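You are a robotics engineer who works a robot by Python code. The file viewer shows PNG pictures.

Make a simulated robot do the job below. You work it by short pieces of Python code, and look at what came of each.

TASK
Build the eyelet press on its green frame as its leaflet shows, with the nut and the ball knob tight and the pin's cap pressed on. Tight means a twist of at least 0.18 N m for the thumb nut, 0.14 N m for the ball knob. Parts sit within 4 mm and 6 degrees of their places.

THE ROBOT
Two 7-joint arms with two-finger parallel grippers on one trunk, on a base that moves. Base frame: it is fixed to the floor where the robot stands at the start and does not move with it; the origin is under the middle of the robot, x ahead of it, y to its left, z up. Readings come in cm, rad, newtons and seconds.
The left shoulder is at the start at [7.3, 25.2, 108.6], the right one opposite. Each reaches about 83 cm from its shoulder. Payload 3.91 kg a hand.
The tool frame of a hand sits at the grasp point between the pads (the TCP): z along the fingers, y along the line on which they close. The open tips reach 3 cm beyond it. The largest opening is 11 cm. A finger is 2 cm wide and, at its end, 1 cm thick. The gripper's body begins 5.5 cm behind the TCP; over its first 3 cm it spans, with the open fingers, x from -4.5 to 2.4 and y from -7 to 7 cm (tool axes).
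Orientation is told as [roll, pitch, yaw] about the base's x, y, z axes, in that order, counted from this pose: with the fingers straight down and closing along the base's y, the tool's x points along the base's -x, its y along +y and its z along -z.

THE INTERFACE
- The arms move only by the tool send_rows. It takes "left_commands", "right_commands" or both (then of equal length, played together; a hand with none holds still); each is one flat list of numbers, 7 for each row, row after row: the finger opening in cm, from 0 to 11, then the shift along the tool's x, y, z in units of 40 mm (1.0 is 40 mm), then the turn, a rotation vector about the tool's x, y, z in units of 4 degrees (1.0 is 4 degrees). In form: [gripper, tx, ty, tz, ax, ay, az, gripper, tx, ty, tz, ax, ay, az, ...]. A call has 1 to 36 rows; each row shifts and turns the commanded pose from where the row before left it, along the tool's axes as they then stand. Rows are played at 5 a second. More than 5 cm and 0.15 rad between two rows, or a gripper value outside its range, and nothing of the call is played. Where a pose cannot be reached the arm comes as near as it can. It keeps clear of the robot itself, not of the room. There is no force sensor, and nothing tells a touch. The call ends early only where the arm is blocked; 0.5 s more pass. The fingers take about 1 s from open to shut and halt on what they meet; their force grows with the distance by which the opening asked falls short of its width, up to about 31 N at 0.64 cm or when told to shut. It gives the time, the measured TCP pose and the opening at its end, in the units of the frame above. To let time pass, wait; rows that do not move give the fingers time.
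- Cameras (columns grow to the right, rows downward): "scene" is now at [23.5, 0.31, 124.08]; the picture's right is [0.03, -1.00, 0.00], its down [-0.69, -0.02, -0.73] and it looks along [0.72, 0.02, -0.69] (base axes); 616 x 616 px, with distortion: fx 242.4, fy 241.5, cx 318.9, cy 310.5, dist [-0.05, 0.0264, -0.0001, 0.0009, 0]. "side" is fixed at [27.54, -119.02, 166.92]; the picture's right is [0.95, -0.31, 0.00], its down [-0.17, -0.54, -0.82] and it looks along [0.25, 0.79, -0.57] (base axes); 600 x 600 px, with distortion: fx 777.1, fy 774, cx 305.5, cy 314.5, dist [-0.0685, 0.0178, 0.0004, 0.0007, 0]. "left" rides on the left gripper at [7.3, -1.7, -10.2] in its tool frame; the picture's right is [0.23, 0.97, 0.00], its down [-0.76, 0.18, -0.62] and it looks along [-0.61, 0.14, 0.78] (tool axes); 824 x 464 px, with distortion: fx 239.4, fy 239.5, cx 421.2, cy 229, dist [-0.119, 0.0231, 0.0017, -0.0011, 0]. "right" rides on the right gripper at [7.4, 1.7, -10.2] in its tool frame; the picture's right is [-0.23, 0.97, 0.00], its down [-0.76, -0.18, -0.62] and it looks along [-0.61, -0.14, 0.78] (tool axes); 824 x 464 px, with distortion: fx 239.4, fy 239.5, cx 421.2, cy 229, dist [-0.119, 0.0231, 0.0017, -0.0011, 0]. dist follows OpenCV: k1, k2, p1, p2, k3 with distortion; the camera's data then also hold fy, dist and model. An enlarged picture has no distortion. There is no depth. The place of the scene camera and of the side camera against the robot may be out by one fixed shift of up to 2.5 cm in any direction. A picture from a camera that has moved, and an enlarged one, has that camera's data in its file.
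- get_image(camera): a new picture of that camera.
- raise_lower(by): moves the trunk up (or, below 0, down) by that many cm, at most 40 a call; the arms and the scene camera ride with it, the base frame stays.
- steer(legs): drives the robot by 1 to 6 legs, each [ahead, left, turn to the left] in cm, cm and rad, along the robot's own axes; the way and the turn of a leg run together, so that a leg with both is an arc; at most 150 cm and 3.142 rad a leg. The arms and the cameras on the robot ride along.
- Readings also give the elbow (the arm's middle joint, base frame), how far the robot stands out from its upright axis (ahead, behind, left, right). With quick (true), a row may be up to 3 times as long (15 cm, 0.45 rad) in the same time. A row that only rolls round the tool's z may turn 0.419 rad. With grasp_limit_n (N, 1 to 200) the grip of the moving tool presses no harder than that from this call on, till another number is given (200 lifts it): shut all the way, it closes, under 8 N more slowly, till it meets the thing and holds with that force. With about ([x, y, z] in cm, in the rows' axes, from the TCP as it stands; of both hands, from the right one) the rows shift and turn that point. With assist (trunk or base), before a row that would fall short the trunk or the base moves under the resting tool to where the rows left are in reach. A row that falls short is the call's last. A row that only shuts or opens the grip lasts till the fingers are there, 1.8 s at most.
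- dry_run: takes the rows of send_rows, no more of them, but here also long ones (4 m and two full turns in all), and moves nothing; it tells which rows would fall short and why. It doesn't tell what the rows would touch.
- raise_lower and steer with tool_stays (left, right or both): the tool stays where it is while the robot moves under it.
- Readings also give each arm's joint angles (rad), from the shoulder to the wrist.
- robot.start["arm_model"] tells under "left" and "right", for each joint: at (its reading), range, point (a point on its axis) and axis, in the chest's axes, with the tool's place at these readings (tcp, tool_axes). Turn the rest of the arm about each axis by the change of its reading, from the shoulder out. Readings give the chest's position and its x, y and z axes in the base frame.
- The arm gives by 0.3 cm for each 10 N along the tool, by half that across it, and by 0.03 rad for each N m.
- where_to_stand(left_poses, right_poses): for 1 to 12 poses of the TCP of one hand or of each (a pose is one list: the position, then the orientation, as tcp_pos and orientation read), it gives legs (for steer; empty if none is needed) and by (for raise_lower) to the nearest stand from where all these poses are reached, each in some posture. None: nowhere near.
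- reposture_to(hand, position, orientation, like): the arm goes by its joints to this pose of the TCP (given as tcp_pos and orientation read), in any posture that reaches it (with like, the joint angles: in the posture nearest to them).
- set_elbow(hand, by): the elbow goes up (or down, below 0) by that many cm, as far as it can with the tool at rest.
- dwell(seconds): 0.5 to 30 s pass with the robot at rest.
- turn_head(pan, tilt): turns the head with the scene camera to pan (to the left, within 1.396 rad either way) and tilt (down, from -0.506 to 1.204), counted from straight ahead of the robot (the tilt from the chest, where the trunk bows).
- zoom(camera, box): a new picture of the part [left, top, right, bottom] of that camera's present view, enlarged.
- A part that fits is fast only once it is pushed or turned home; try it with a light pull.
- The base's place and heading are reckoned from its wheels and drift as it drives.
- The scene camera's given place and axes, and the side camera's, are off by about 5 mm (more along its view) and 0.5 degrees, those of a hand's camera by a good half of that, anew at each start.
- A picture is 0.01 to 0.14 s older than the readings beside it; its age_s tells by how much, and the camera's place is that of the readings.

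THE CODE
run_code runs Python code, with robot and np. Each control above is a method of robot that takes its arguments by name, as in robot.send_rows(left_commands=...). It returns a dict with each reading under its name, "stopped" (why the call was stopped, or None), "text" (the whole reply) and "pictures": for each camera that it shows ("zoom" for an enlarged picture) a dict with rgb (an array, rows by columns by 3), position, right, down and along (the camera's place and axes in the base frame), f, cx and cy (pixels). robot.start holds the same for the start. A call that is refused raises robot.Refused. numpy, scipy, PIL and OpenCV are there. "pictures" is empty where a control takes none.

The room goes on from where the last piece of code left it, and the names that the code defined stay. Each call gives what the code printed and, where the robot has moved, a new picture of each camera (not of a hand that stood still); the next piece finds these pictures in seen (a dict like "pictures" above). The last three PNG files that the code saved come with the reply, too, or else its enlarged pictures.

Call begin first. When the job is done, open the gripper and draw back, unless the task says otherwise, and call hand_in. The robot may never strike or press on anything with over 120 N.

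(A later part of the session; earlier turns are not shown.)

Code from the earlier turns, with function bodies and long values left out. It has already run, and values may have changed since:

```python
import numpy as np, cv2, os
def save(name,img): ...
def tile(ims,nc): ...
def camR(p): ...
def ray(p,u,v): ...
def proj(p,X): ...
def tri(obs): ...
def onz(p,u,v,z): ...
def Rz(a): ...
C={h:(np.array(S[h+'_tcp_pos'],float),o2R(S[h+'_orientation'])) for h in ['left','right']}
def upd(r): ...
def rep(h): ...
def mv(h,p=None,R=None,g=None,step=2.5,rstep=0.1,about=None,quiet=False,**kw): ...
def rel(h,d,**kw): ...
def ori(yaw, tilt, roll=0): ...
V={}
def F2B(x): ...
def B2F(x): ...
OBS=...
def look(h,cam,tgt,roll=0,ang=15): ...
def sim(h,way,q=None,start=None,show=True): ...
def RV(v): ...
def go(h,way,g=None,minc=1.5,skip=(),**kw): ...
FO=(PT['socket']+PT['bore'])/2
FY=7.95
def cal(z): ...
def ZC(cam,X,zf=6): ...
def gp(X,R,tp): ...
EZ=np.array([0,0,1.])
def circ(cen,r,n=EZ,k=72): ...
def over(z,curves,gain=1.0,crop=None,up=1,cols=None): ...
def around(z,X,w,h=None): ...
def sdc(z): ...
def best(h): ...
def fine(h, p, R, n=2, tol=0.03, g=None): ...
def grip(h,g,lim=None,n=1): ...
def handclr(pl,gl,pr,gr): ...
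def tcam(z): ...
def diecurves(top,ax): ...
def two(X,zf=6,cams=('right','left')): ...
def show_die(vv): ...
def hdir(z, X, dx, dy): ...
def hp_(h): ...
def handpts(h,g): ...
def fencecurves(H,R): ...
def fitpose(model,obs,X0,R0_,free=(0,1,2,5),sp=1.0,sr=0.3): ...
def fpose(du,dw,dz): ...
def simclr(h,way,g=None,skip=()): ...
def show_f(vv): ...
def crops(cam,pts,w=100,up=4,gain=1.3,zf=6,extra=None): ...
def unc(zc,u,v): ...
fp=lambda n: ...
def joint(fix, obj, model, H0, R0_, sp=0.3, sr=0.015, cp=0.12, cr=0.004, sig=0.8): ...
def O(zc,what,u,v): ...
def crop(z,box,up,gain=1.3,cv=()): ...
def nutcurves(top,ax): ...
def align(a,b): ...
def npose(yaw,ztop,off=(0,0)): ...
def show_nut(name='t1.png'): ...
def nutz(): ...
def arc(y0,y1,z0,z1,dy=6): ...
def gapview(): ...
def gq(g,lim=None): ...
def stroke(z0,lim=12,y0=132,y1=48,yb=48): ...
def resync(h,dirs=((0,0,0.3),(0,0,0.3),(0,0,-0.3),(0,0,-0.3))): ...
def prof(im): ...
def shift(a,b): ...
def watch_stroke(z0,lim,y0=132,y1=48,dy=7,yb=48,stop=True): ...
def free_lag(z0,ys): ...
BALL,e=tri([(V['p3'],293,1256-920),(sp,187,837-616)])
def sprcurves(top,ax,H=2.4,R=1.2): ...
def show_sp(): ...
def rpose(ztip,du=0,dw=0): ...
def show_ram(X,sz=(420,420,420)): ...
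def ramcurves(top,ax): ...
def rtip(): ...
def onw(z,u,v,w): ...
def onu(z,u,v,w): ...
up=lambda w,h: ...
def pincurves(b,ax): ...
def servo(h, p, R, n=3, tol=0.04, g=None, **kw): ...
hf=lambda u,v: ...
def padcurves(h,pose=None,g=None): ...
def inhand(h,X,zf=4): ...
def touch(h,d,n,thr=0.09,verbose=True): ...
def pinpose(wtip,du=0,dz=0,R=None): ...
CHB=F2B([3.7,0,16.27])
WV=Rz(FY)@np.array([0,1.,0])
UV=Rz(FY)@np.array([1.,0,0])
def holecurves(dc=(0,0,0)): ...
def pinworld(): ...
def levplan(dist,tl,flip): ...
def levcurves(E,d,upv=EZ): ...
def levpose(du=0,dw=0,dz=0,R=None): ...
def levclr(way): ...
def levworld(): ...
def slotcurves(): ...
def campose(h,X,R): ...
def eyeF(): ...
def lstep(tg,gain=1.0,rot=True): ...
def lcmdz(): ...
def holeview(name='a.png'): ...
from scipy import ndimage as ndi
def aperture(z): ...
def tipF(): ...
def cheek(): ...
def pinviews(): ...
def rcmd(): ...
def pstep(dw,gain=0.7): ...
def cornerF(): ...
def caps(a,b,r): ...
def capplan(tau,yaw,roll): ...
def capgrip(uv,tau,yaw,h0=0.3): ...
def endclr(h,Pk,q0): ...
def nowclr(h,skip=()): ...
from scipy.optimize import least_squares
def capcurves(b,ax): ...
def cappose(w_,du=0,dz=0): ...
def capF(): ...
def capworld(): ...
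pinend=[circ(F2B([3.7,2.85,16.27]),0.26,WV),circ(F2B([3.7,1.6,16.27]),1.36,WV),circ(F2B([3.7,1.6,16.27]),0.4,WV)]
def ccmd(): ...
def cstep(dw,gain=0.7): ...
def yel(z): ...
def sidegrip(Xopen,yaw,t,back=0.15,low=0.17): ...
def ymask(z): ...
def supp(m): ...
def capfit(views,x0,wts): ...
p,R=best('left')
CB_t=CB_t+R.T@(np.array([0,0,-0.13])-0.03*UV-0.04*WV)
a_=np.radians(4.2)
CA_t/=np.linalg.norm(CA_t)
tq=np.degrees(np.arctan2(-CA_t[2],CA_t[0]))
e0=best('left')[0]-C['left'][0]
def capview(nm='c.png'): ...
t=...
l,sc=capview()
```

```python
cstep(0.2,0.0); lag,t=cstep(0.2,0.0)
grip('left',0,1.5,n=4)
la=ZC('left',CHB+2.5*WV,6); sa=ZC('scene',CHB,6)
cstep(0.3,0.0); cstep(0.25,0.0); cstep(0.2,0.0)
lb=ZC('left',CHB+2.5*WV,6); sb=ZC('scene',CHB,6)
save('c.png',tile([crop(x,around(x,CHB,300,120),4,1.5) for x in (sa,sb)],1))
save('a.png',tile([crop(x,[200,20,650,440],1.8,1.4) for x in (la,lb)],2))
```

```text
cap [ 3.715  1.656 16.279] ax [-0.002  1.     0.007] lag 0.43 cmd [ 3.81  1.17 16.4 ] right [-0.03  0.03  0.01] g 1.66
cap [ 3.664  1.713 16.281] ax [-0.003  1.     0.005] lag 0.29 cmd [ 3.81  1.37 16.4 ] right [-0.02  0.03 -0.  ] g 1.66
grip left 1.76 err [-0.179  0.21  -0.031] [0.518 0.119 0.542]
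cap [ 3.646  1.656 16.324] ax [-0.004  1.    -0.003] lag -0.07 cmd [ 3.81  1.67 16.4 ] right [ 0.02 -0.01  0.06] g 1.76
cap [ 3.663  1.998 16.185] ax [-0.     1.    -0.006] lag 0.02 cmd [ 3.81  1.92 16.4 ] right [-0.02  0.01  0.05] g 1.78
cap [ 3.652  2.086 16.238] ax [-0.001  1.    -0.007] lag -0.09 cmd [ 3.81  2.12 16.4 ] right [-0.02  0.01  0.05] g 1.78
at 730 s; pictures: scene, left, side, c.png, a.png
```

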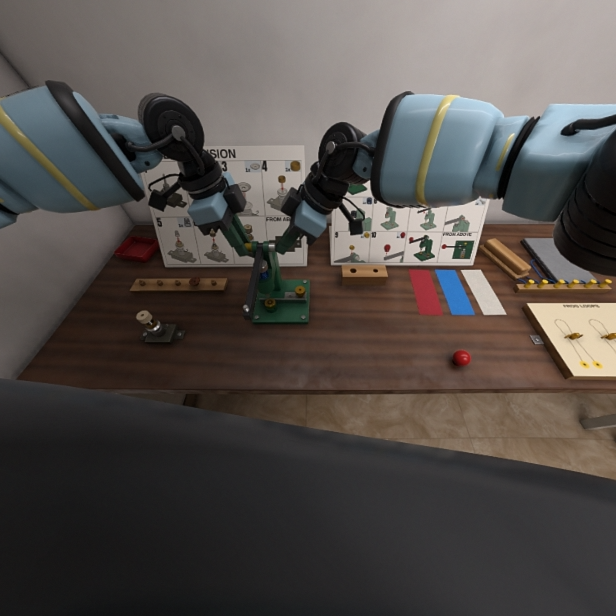

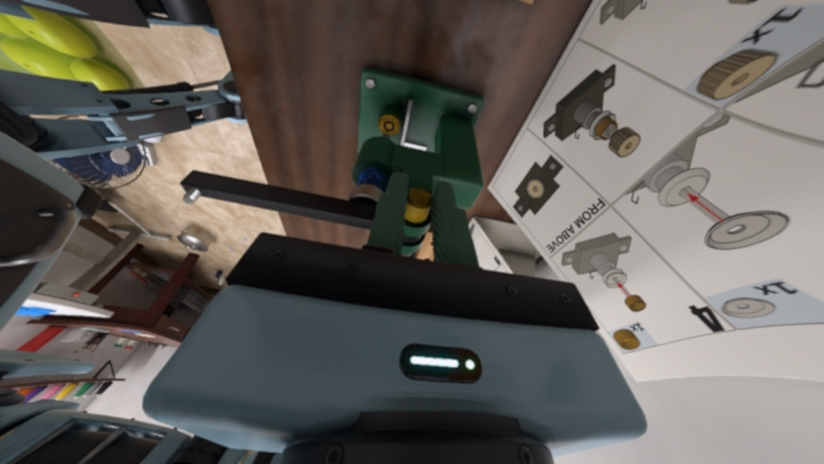

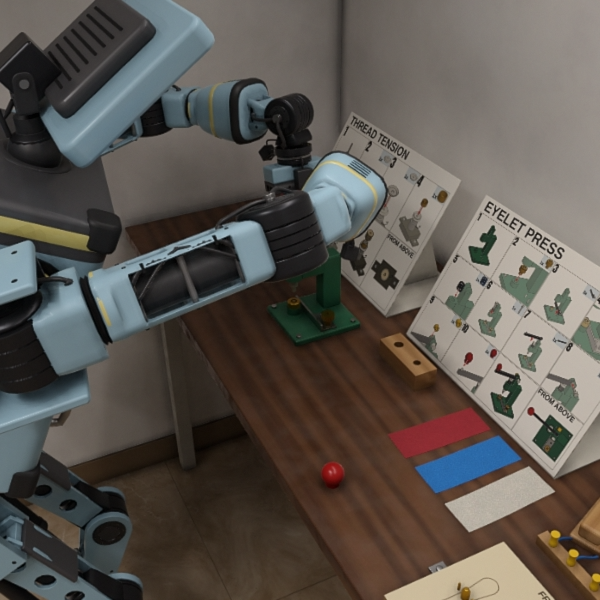

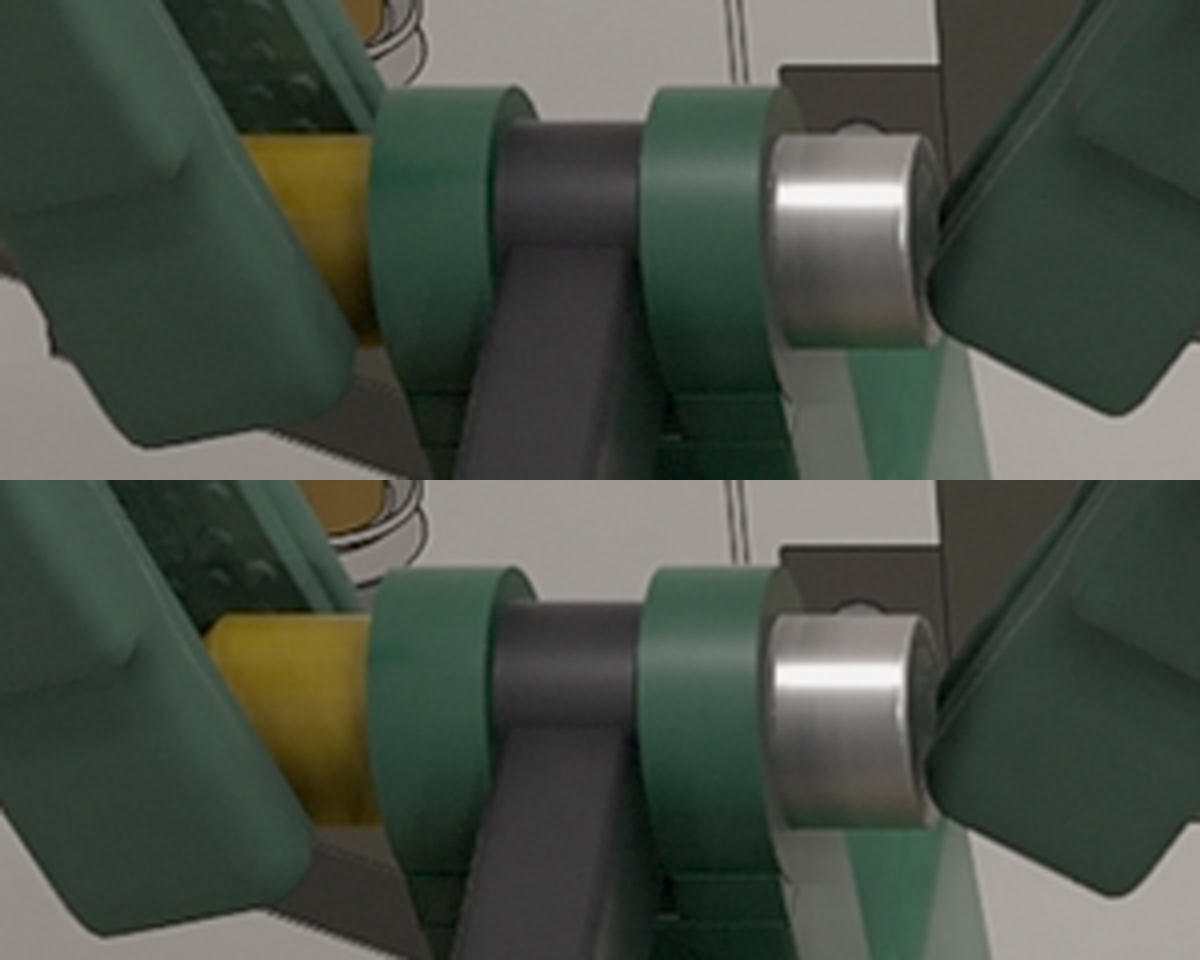

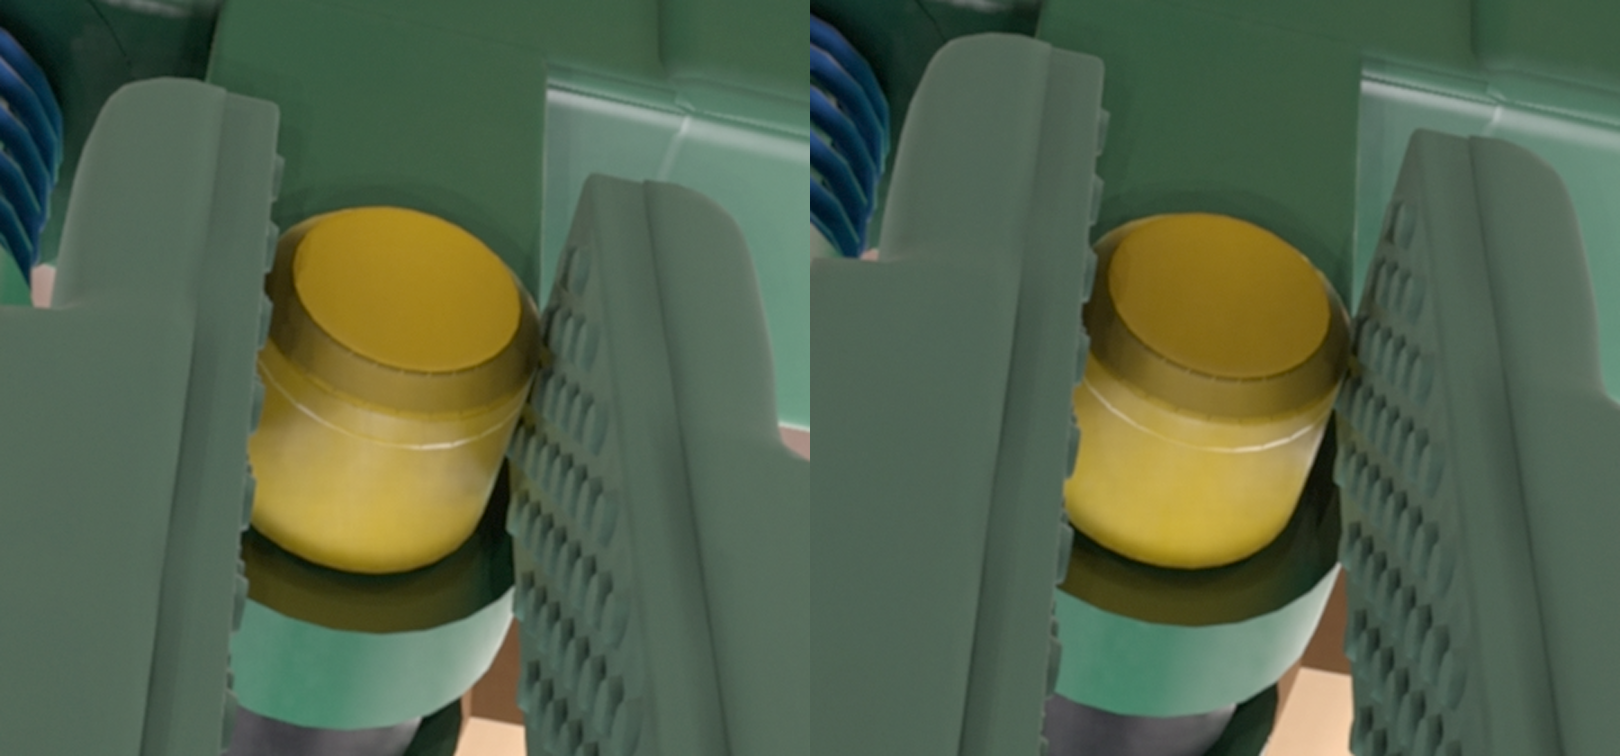

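```python
grip('left',3.2,200,n=2); upd(robot.dwell(seconds=0.7))
sa=ZC('scene',CHB,6)
rel('left',2.5*WV+[0,0,1.0],step=0.8,quiet=True)
rel('right',-0.6*WV,step=0.3,quiet=True); rel('right',-3*WV,step=1,quiet=True)
upd(robot.dwell(seconds=0.5))
sb=ZC('scene',CHB,6); lb=ZC('left',CHB+2.5*WV,5)
save('c.png',tile([crop(x,around(x,CHB,300,120),4,1.5) for x in (sa,sb)],1)); save('a.png',over(lb,[],1.4))
```

```text
grip left 3.18 err [-0.056  0.107 -0.151] [-0.008  0.159  0.286]
at 735 s; pictures: scene, right, left, side, c.png, a.png
```

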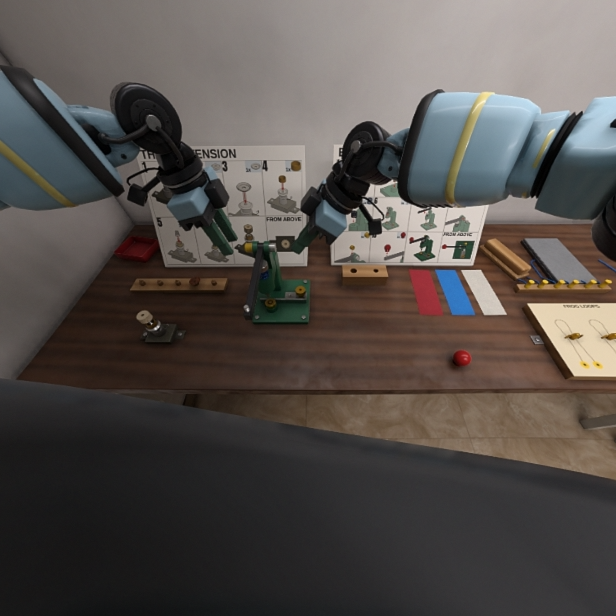

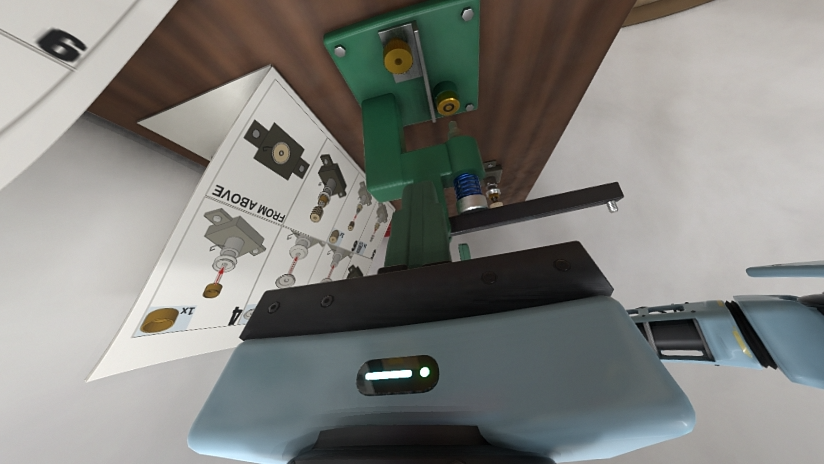

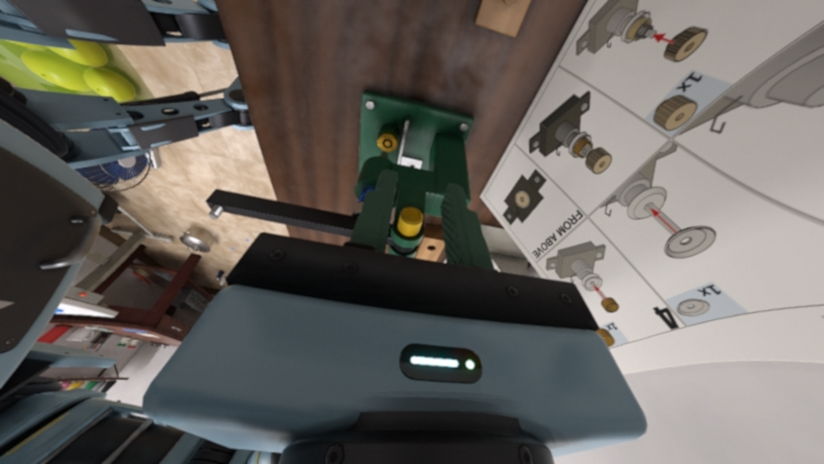

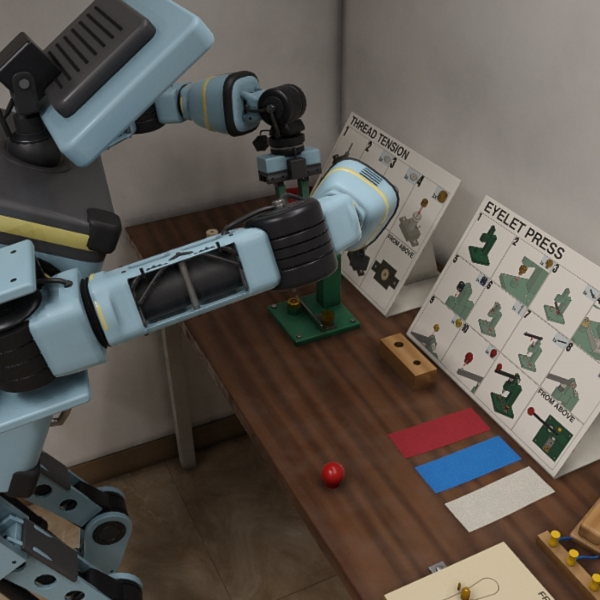

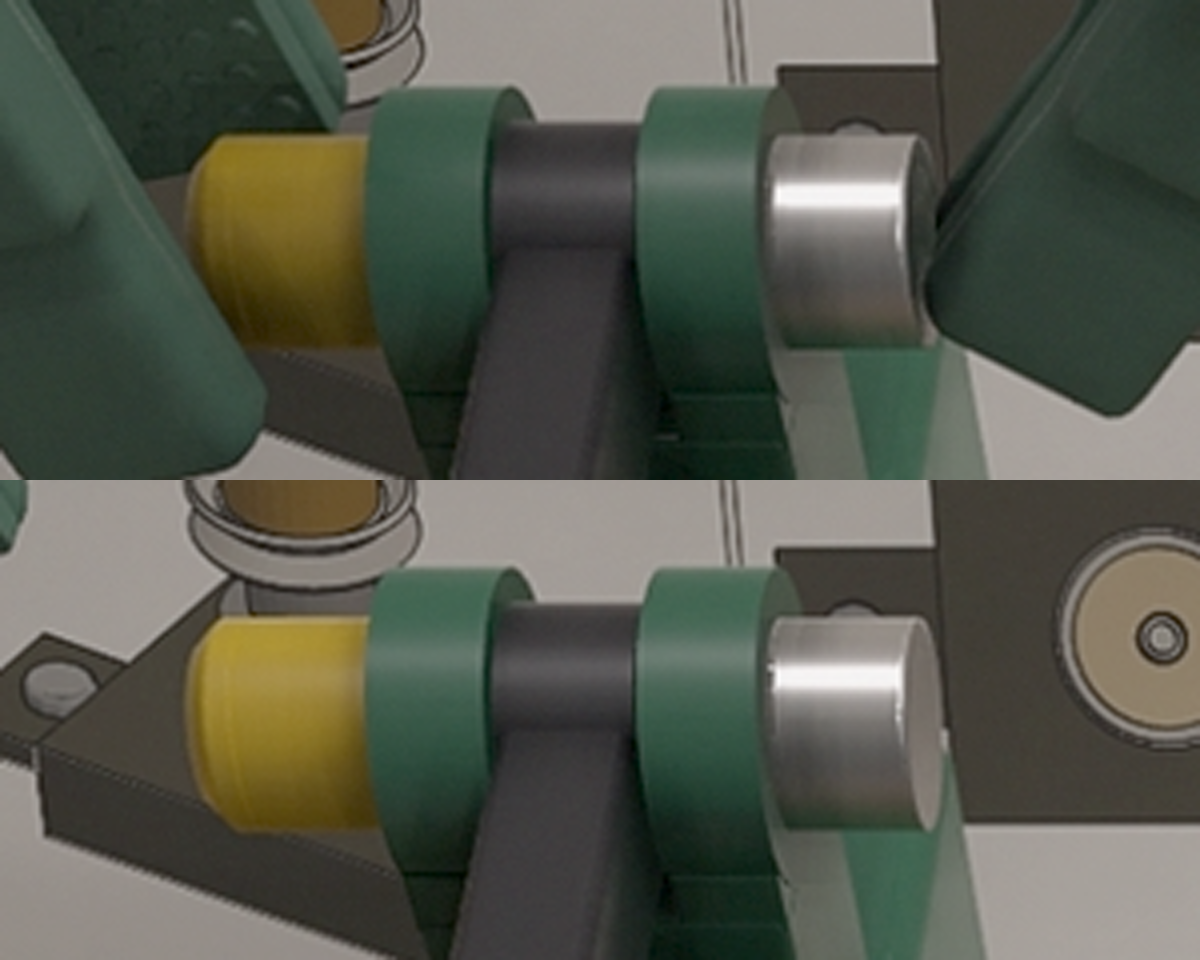

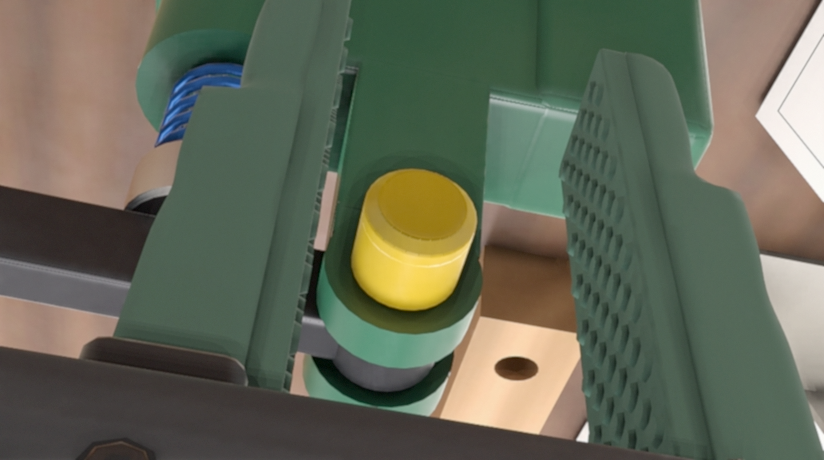

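```python
print(BALL,B2F(BALL)); rep('right'); rep('left')
```

```text
[ 54.035 -41.24   82.377] [-13.846 -42.816   0.997]
right tcp [66.8  -4.89 99.38] err [-0.008 -0.123 -0.396] rot [0.075 0.194 0.207] grip 0.0 q [2.203, 0.035, -1.967, 1.101, -0.684, 0.909, 2.171] elb [49.15, -39.24, 121.59]
left tcp [ 64.53  10.38 100.98] err [-0.2    0.261 -0.151] rot [-0.122  0.143  0.286] grip 3.18 q [1.995, 0.894, -1.452, 1.656, -1.424, 1.503, 2.484] elb [40.24, 33.94, 116.17]
at 735 s; pictures: none, as the robot has not moved
```

```python
OBS['pinL']=caps([3.7,1.6,16.25],[3.7,2.5,16.25],1.0)
STF=np.array([-12.25,0,16.75])
BC_t=np.array([0,0,1.6])
def bpose(yaw,zc,du=0,dw=0): return gp(F2B([STF[0]+du,STF[1]+dw,zc]),ori(FY+yaw,0),BC_t)
for cam,roll in [((-12,22,18.5),0),((-12,22,18.5),60),((-12,22,18.5),-60),((-12,22,18.5),-90),((-12,22,18.5),90),((-10,23,19),-120),((-10,23,19),120)]:
    w_=look('left',F2B(cam),F2B(STF+[0,0,0.5]),roll,ang=17)
    cl,worst,q=simclr('left',[(F2B([0,16,22]),C['left'][1]),w_],3.0,skip=('hand',))
    hc=min(handclr(w_,3,bpose(y_,19.3),4.5)[0] for y_ in range(0,360,30))
    print(cam,roll,'tcp',np.round(B2F(w_[0]),1),cl[:2],round(worst,3),np.round(q,2),'hands',hc)
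way=[(F2B([-6,-15,27]),ori(FY+100,15)),bpose(100,24),bpose(100,19.3)]+[bpose(y_,19.3) for y_ in range(140,421,40)]
sim('right',way);
```

```text
(-12, 22, 18.5) 0 tcp [-10.4   9.8  21.8] [(3.1, 'finger', 'pinL'), (3.56, 'fore', 'wall')] 0.0 [ 1.65  1.54 -1.41  2.1  -0.44  0.86  1.67] hands 2.9
(-12, 22, 18.5) 60 tcp [-14.8   9.9  21.3] [(2.42, 'fore', 'wall'), (3.1, 'finger', 'pinL')] 0.0 [ 1.95  1.76 -1.88  2.36 -0.21  0.54  0.32] hands 2.84
(-12, 22, 18.5) -60 tcp [-7.8  9.9 18.4] [(3.1, 'finger', 'pinL'), (4.66, 'finger', 'clevis')] 0.0 [ 1.57  1.31 -1.42  1.77 -0.29  1.2   2.47] hands 3.55
(-12, 22, 18.5) -90 tcp [-8.1 10.1 16.1] [(3.1, 'finger', 'pinL'), (4.66, 'finger', 'clevis')] 0.0 [ 1.51  1.26 -1.48  1.67 -0.15  1.29  2.8 ] hands 4.17
(-12, 22, 18.5) 90 tcp [-16.1  10.   19.5] [(2.4, 'fore', 'wall'), (3.1, 'finger', 'pinL')] 0.0 [ 2.4   1.86 -2.43  2.35 -0.12  0.57 -0.4 ] hands 3.66
(-10, 23, 19) -120 tcp [-8.5 11.1 14.6] [(2.18, 'wrist2', 'tension'), (3.0, 'wrist', 'tension')] 0.027 [ 1.89  1.17 -2.09  1.57  0.14  1.43  3.  ] hands 5.53
(-10, 23, 19) 120 tcp [-15.5  11.6  17.6] [(2.41, 'fore', 'wall'), (3.1, 'finger', 'pinL')] 0.008 [ 2.39  1.7  -2.57  2.15  0.17  0.86 -1.25] hands 5.29
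 q [ 2.6   0.16 -2.04  1.54 -0.75  1.11  2.32] elb [ 45. -43. 133.] worst 0.0
 q [ 2.69 -0.34 -2.    1.3  -0.71  1.23  2.59] elb [ 41. -27. 134.] worst 0.0
 q [ 2.63 -0.37 -2.06  1.34 -0.75  1.13  2.61] elb [ 42. -26. 132.] worst 0.0
 q [ 2.54 -0.33 -1.96  1.34 -0.9   1.21  1.99] elb [ 43. -27. 131.] worst 0.0
 q [ 2.46 -0.3  -1.87  1.34 -1.02  1.28  1.35] elb [ 45. -28. 129.] worst 0.0
 q [ 2.39 -0.28 -1.8   1.34 -1.12  1.35  0.68] elb [ 46. -29. 127.] worst 0.0
 q [ 2.33 -0.27 -1.74  1.34 -1.2   1.4   0.01] elb [ 46. -29. 125.] worst 0.0
 q [ 2.28 -0.26 -1.68  1.34 -1.27  1.45 -0.67] elb [ 47. -29. 124.] worst 0.0
 q [ 2.23 -0.26 -1.64  1.34 -1.32  1.5  -1.35] elb [ 47. -29. 123.] worst 0.0
 q [ 2.2  -0.26 -1.6   1.34 -1.37  1.53 -2.04] elb [ 47. -29. 122.] worst 0.0001
 q [ 2.17 -0.26 -1.57  1.34 -1.4   1.56 -2.74] elb [ 47. -29. 121.] worst 0.0001
at 735 s; pictures: none, as the robot has not moved
```

```python
wo=look('left',F2B((-12,22,18.0)),F2B(STF+[0,0,0.5]),-60,ang=17)
go('left',[(F2B([1,13,22]),C['left'][1]),wo],g=3.0,step=2)
BF=B2F(BALL)
def bpick(yaw,dz=0): return gp(F2B(BF+[0,0,dz]),ori(FY+yaw,0),BC_t)
wayB=[(F2B([0,-18,23]),ori(FY+100,25)),(F2B([-8,-32,20]),ori(FY+150,5)),(F2B([-13,-41,14]),ori(FY+210,0)),bpick(270,7)]
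print(simclr('right',wayB,5.0)); sim('right',wayB+[bpick(270)])
go('right',wayB,g=5.0)
def sphere(z,X,r):
    d_=X-z['position']; L=np.linalg.norm(d_); d_/=L; return circ(X-d_*r*r/L,r*np.sqrt(1-(r/L)**2),d_)
z=ZC('right',BALL,4); V['b1']=z
save('a.png',over(z,[sphere(z,BALL,1.65)],1.3,up=2))
l=ZC('left',F2B(STF+[0,0,0.5]),6); V['st1']=l
def studcurves(B=None,ax=EZ):
    B=F2B(STF) if B is None else B; return [circ(B,0.4,ax),circ(B+1.0*ax,0.3,ax)]
save('b.png',over(l,studcurves(),1.3,up=2))
```

```text
clear [(3.07, 'finger', 'pinL'), (4.59, 'finger', 'clevis'), (5.29, 'finger', 'spring')]
left tcp [52.48 11.89 99.33] err [-0.23   0.042 -0.173] rot [ 0.352 -0.321  0.403] grip 2.97 q [1.51, 1.312, -1.377, 1.763, -0.283, 1.197, 2.442] elb [26.96, 41.08, 111.09]
([(3.89, 'finger', 'ball'), (4.49, 'finger', 'pinH'), (5.54, 'finger', 'clevis'), (6.02, 'finger', 'spring')], 0.0, array([ 2.34,  0.89, -2.18,  2.05, -1.53,  1.17, -0.63]))
 q [ 2.38  0.23 -2.01  1.33 -0.73  1.11  2.09] elb [ 47. -46. 127.] worst 0.0
 q [ 2.5   0.52 -2.09  1.77 -1.1   1.26  1.43] elb [ 43. -55. 129.] worst 0.0
 q [ 2.43  0.84 -2.15  2.05 -1.42  1.22  0.43] elb [ 39. -64. 124.] worst 0.0
 q [ 2.34  0.89 -2.18  2.05 -1.54  1.17 -0.63] elb [ 38. -65. 122.] worst 0.0
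 q [ 2.19  0.84 -2.23  1.99 -1.67  1.05 -0.59] elb [ 40. -64. 119.] worst 0.0
clear [(3.89, 'finger', 'ball'), (4.49, 'finger', 'pinH'), (5.54, 'finger', 'clevis')]
right tcp [ 53.85 -41.58  90.66] err [-0.185 -0.34  -0.317] rot [-0.057 -0.008 -0.055] grip 5.02 q [2.339, 0.89, -2.197, 2.054, -1.543, 1.157, -0.625] elb [38.2, -65.01, 122.04]
at 748 s; pictures: scene, right, left, side, a.png, b.png
```

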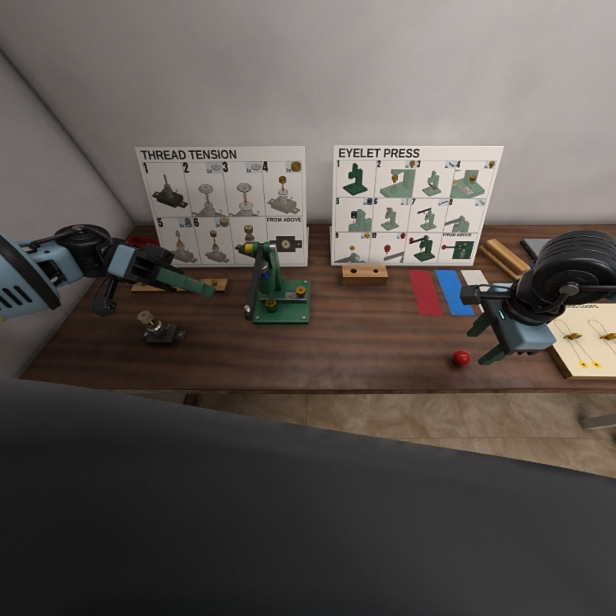

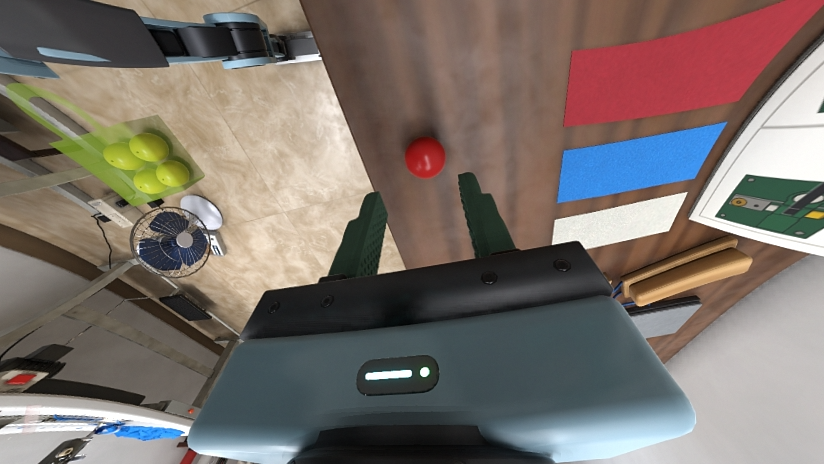

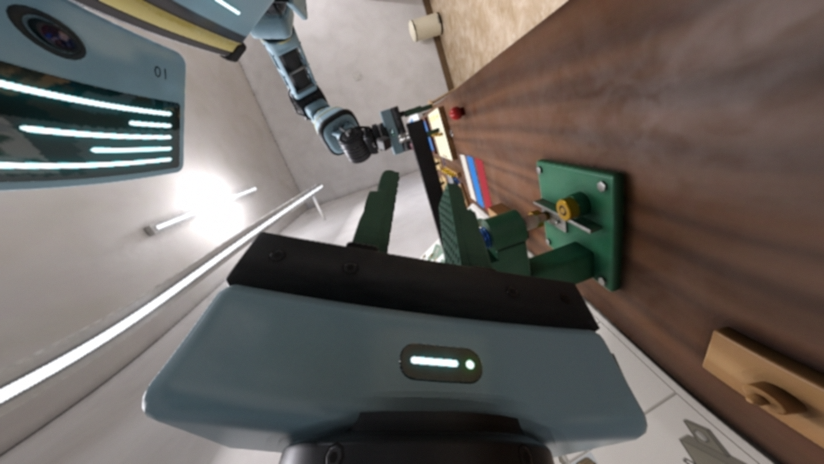

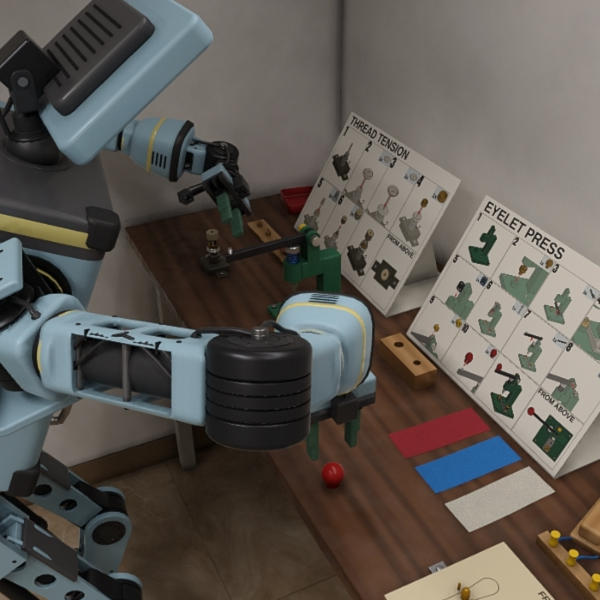

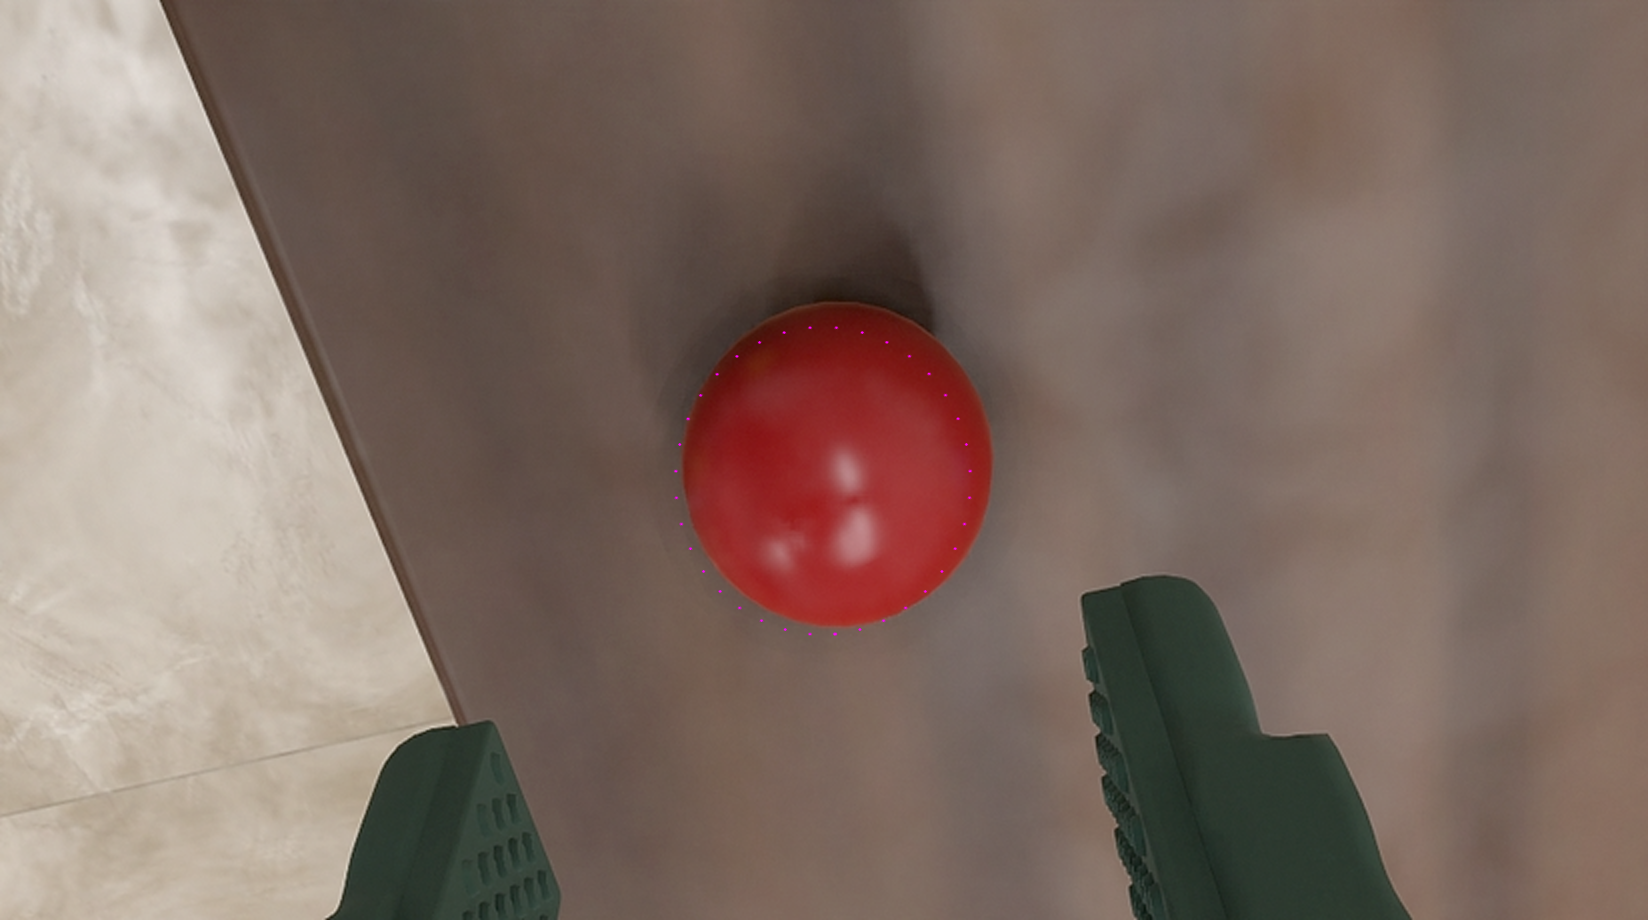

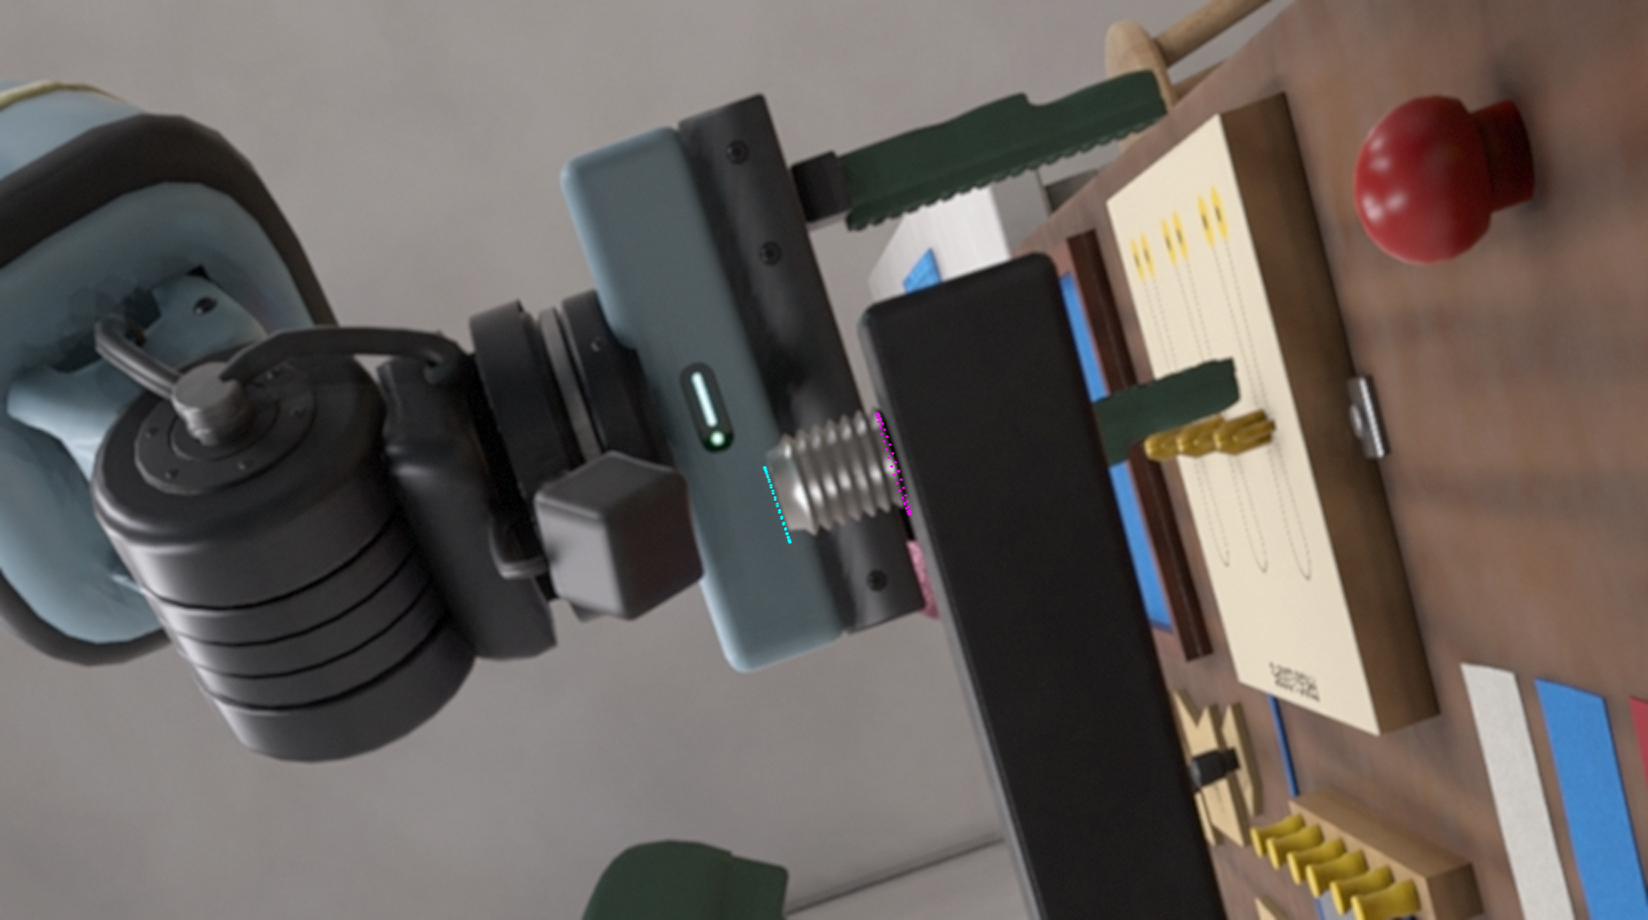

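```python
def redfit(z,X0,r0=1.7,span=360):
    im=cv2.GaussianBlur(z['rgb'].astype(float),(0,0),0.8); s_=(im[...,0]-0.5*(im[...,1]+im[...,2]))/(im.sum(2)/3+15)
    u0,v0=proj(z,X0); rp=r0/np.linalg.norm(X0-z['position'])*z['f']; pts=[]
    for a in np.radians(np.arange(0,360,6)):
        rr=np.linspace(0.6*rp,1.4*rp,120); pr=ndi.map_coordinates(s_,[v0+rr*np.sin(a),u0+rr*np.cos(a)],order=1)
        g_=-np.gradient(ndi.gaussian_filter1d(pr,1.5)); k=np.argmax(g_); pts.append((u0+rr[k]*np.cos(a),v0+rr[k]*np.sin(a)))
    D=np.array([ray(z,*p_)[1] for p_ in pts]); d0=(X0-z['position'])/np.linalg.norm(X0-z['position'])
    def res(x):
        d_=d0+x[0]*camR(z)[:,0]+x[1]*camR(z)[:,1]; d_/=np.linalg.norm(d_); return (np.arccos(D@d_)-x[2])*z['f']
    r=least_squares(res,[0,0,rp/z['f']],loss='cauchy',f_scale=0.8); x=r.x; d_=d0+x[0]*camR(z)[:,0]+x[1]*camR(z)[:,1]; d_/=np.linalg.norm(d_)
    return proj(z,z['position']+10*d_),x[2],np.mean(np.abs(r.fun)<1.5)
s=ZC('side',BALL,6); sc=ZC('scene',BALL,6); l=ZC('left',BALL,6)
obs=[]
for z_ in (V['b1'],s,sc,l):
    uv,al,q_=redfit(z_,BALL); obs.append((z_,*uv)); print(z_['cam'],uv,al,q_,'r',np.sin(al)*np.linalg.norm(BALL-z_['position']))
X,r=tri(obs); print(B2F(X),r)
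BF=B2F(X); go('right',[bpick(270,3.2)],g=5.0,step=1.2,skip=('ball',))
z=ZC('right',X,4); V['b2']=z; uv,al,q_=redfit(z,X); print(al,q_,np.sin(al)*np.linalg.norm(X-z['position']))
X2,r=tri([obs[0],(z,*uv)]); print(B2F(X2),r); X3,r=tri([obs[0],(z,*uv),obs[3]]); print(B2F(X3),r)
l=ZC('left',BALL,6)
save('a.png',tile([over(z,[sphere(z,X3,1.7)],1.3),crop(l,around(l,BALL,200),2.3,1.4,[sphere(l,X3,1.7)])],2))
```

```text
right [418.029 234.117] 0.08316270540333974 0.9833333333333333 r 1.7218819833734837
side [297.882 302.401] 0.014550190567012055 0.8 r 1.713995894824575
scene [300.662 304.995] 0.027481999435359606 0.8 r 1.687435070297091
left [404.032 247.552] 0.02457685803665514 0.7333333333333333 r 1.668468495310215
[-13.769 -42.739   0.858] [0.106 0.145 0.008 0.066]
clear [(3.86, 'finger', 'table'), (12.36, 'body', 'table'), (13.36, 'back', 'table')]
right tcp [ 53.9  -41.32  86.64] err [-0.201 -0.168 -0.397] rot [-0.008  0.057 -0.055] grip 5.02 q [2.206, 0.88, -2.161, 2.018, -1.639, 1.129, -0.6] elb [38.77, -64.81, 119.06]
0.10001987465458663 0.9 1.72301381117255
[-13.785 -43.201  -0.369] [0.036 0.036]
[-13.692 -42.633   0.931] [0.078 0.075 0.04 ]
at 749 s; pictures: scene, right, side, a.png
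```

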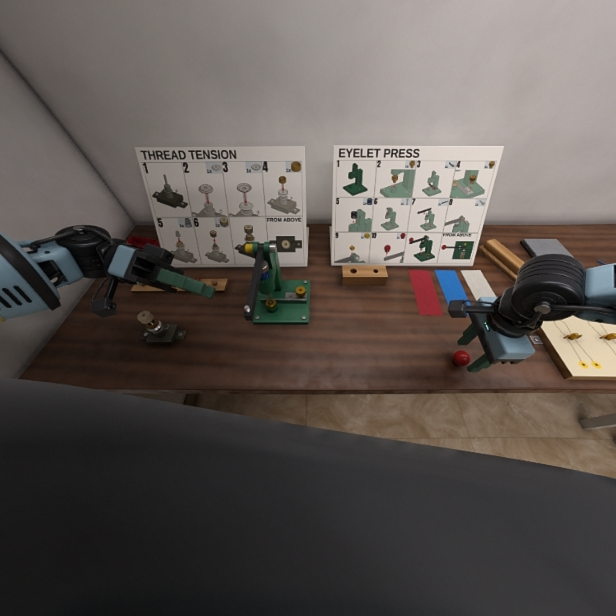

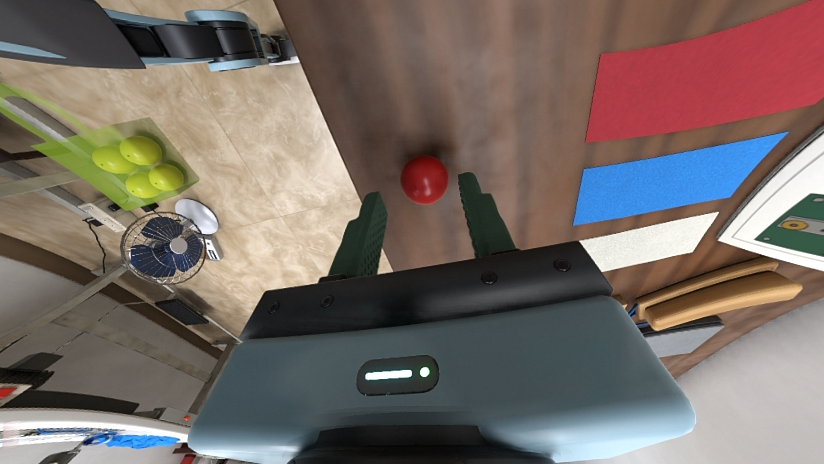

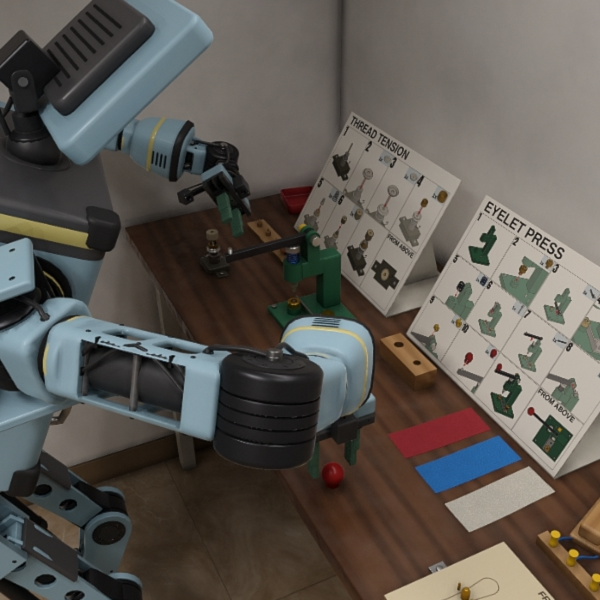

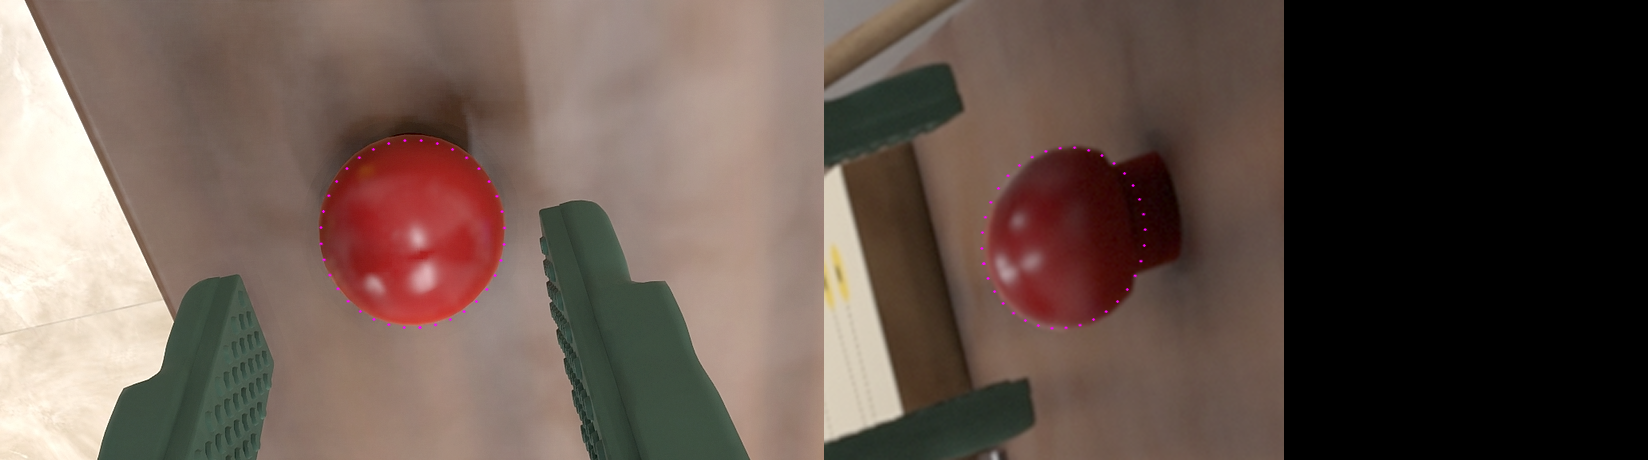

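```python
def ball_in_hand(X0t,zf=4):
    z=inhand('right',X0t,zf); uv,al,q_=redfit(z,np.array(X0t,float)); o,d_=ray(z,*uv); return o+d_*1.70/np.sin(al),q_,z
BC_t=np.array([0,0,1.75])
p,R=best('right'); bt,q_,z=ball_in_hand(R.T@(X3-p)); print(bt,q_,B2F(p+R@bt))
Xb=p+R@bt; Xb=onz(V['b2'],*uv,FO[2]+0.87); print(B2F(Xb)); BF=B2F(Xb)
e0=p-C['right'][0]; t=bpick(270,0.5)
mv('right',t[0]-e0,t[1],step=0.8,quiet=True); servo('right',*bpick(270,0),n=2,tol=0.05)
bt,q_,z=ball_in_hand(BC_t); print(bt,q_)
l=ZC('left',BALL,6); s=ZC('side',BALL,6)
save('a.png',tile([over(z,[sphere(z,bt,1.7),sphere(z,BC_t,1.7)],1.3),crop(l,around(l,BALL,200),2.3,1.4),crop(s,around(s,BALL,230),2,1.4)],3))
```

```text
[0.379 0.329 4.322] 0.8833333333333333 [-13.679 -42.517   1.   ]
[-13.693 -42.58    0.87 ]
servo right left over [ 0.118 -0.102 -0.03 ] [ 0.053 -0.079  0.09 ]
[0.006 0.087 1.612] 0.7833333333333333
at 751 s; pictures: scene, right, side
```

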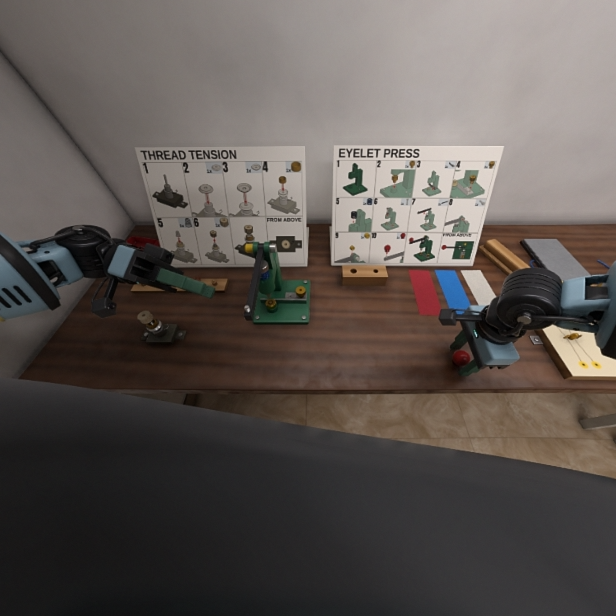

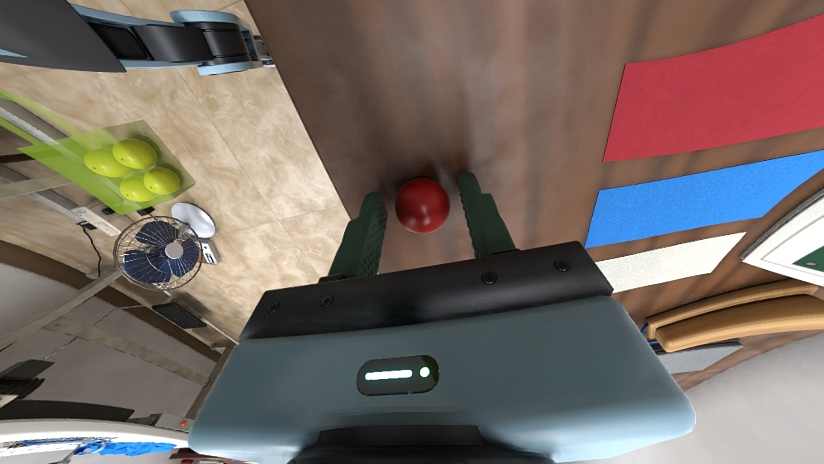

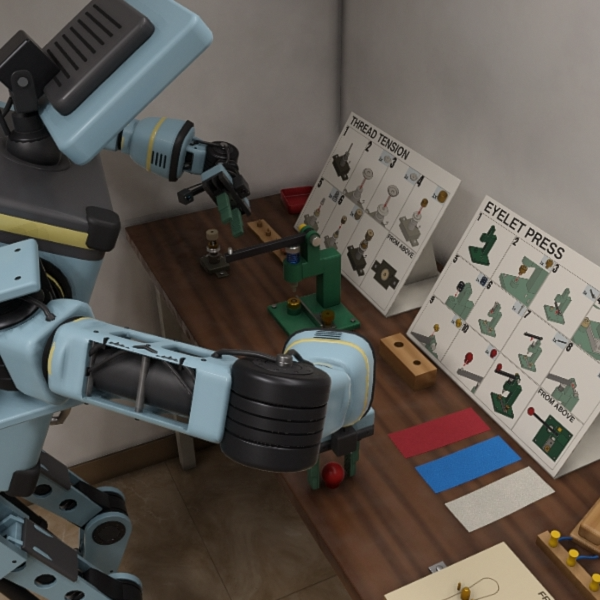

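```python
rel('right',0.07*C['right'][1][:,1],quiet=True)
grip('right',3.9,7); grip('right',0,7,n=2); grip('right',0,25,n=3)
bt,q_,z0=ball_in_hand(BC_t); print(bt,q_)
rel('right',[0,0,3],step=0.8,quiet=True); OBS.pop('ball',None)
rel('right',[0,0,5],step=1.5)
bt,q_,z=ball_in_hand(BC_t); print(bt,q_)
p,R=best('right'); X=p+R@bt
l=ZC('left',X,6); s=ZC('side',X,6)
save('a.png',tile([crop(z,[200,0,660,460],1,1.3,[sphere(z,bt,1.7)]),crop(l,around(l,X,200),2.3,1.4),crop(s,around(s,X,230),2,1.4)],3))
```

```text
grip right 4.15 err [-0.092 -0.156 -0.113] [-0.279  0.397  0.097]
grip right 3.42 err [-0.082 -0.156 -0.123] [-0.279  0.397  0.097]
grip right 3.31 err [-0.082 -0.156 -0.123] [-0.279  0.397  0.097]
[-0.072  0.021  1.722] 0.5666666666666667
right tcp [ 54.34 -41.06  91.89] err [ 0.008 -0.356 -0.383] rot [-0.068  0.138  0.04 ] grip 3.31 q [2.26, 0.904, -2.084, 2.042, -1.555, 1.229, -0.628] elb [37.93, -65.51, 121.17]
[-0.065  0.028  1.723] 0.5333333333333333
at 757 s; pictures: scene, right, side, a.png
```

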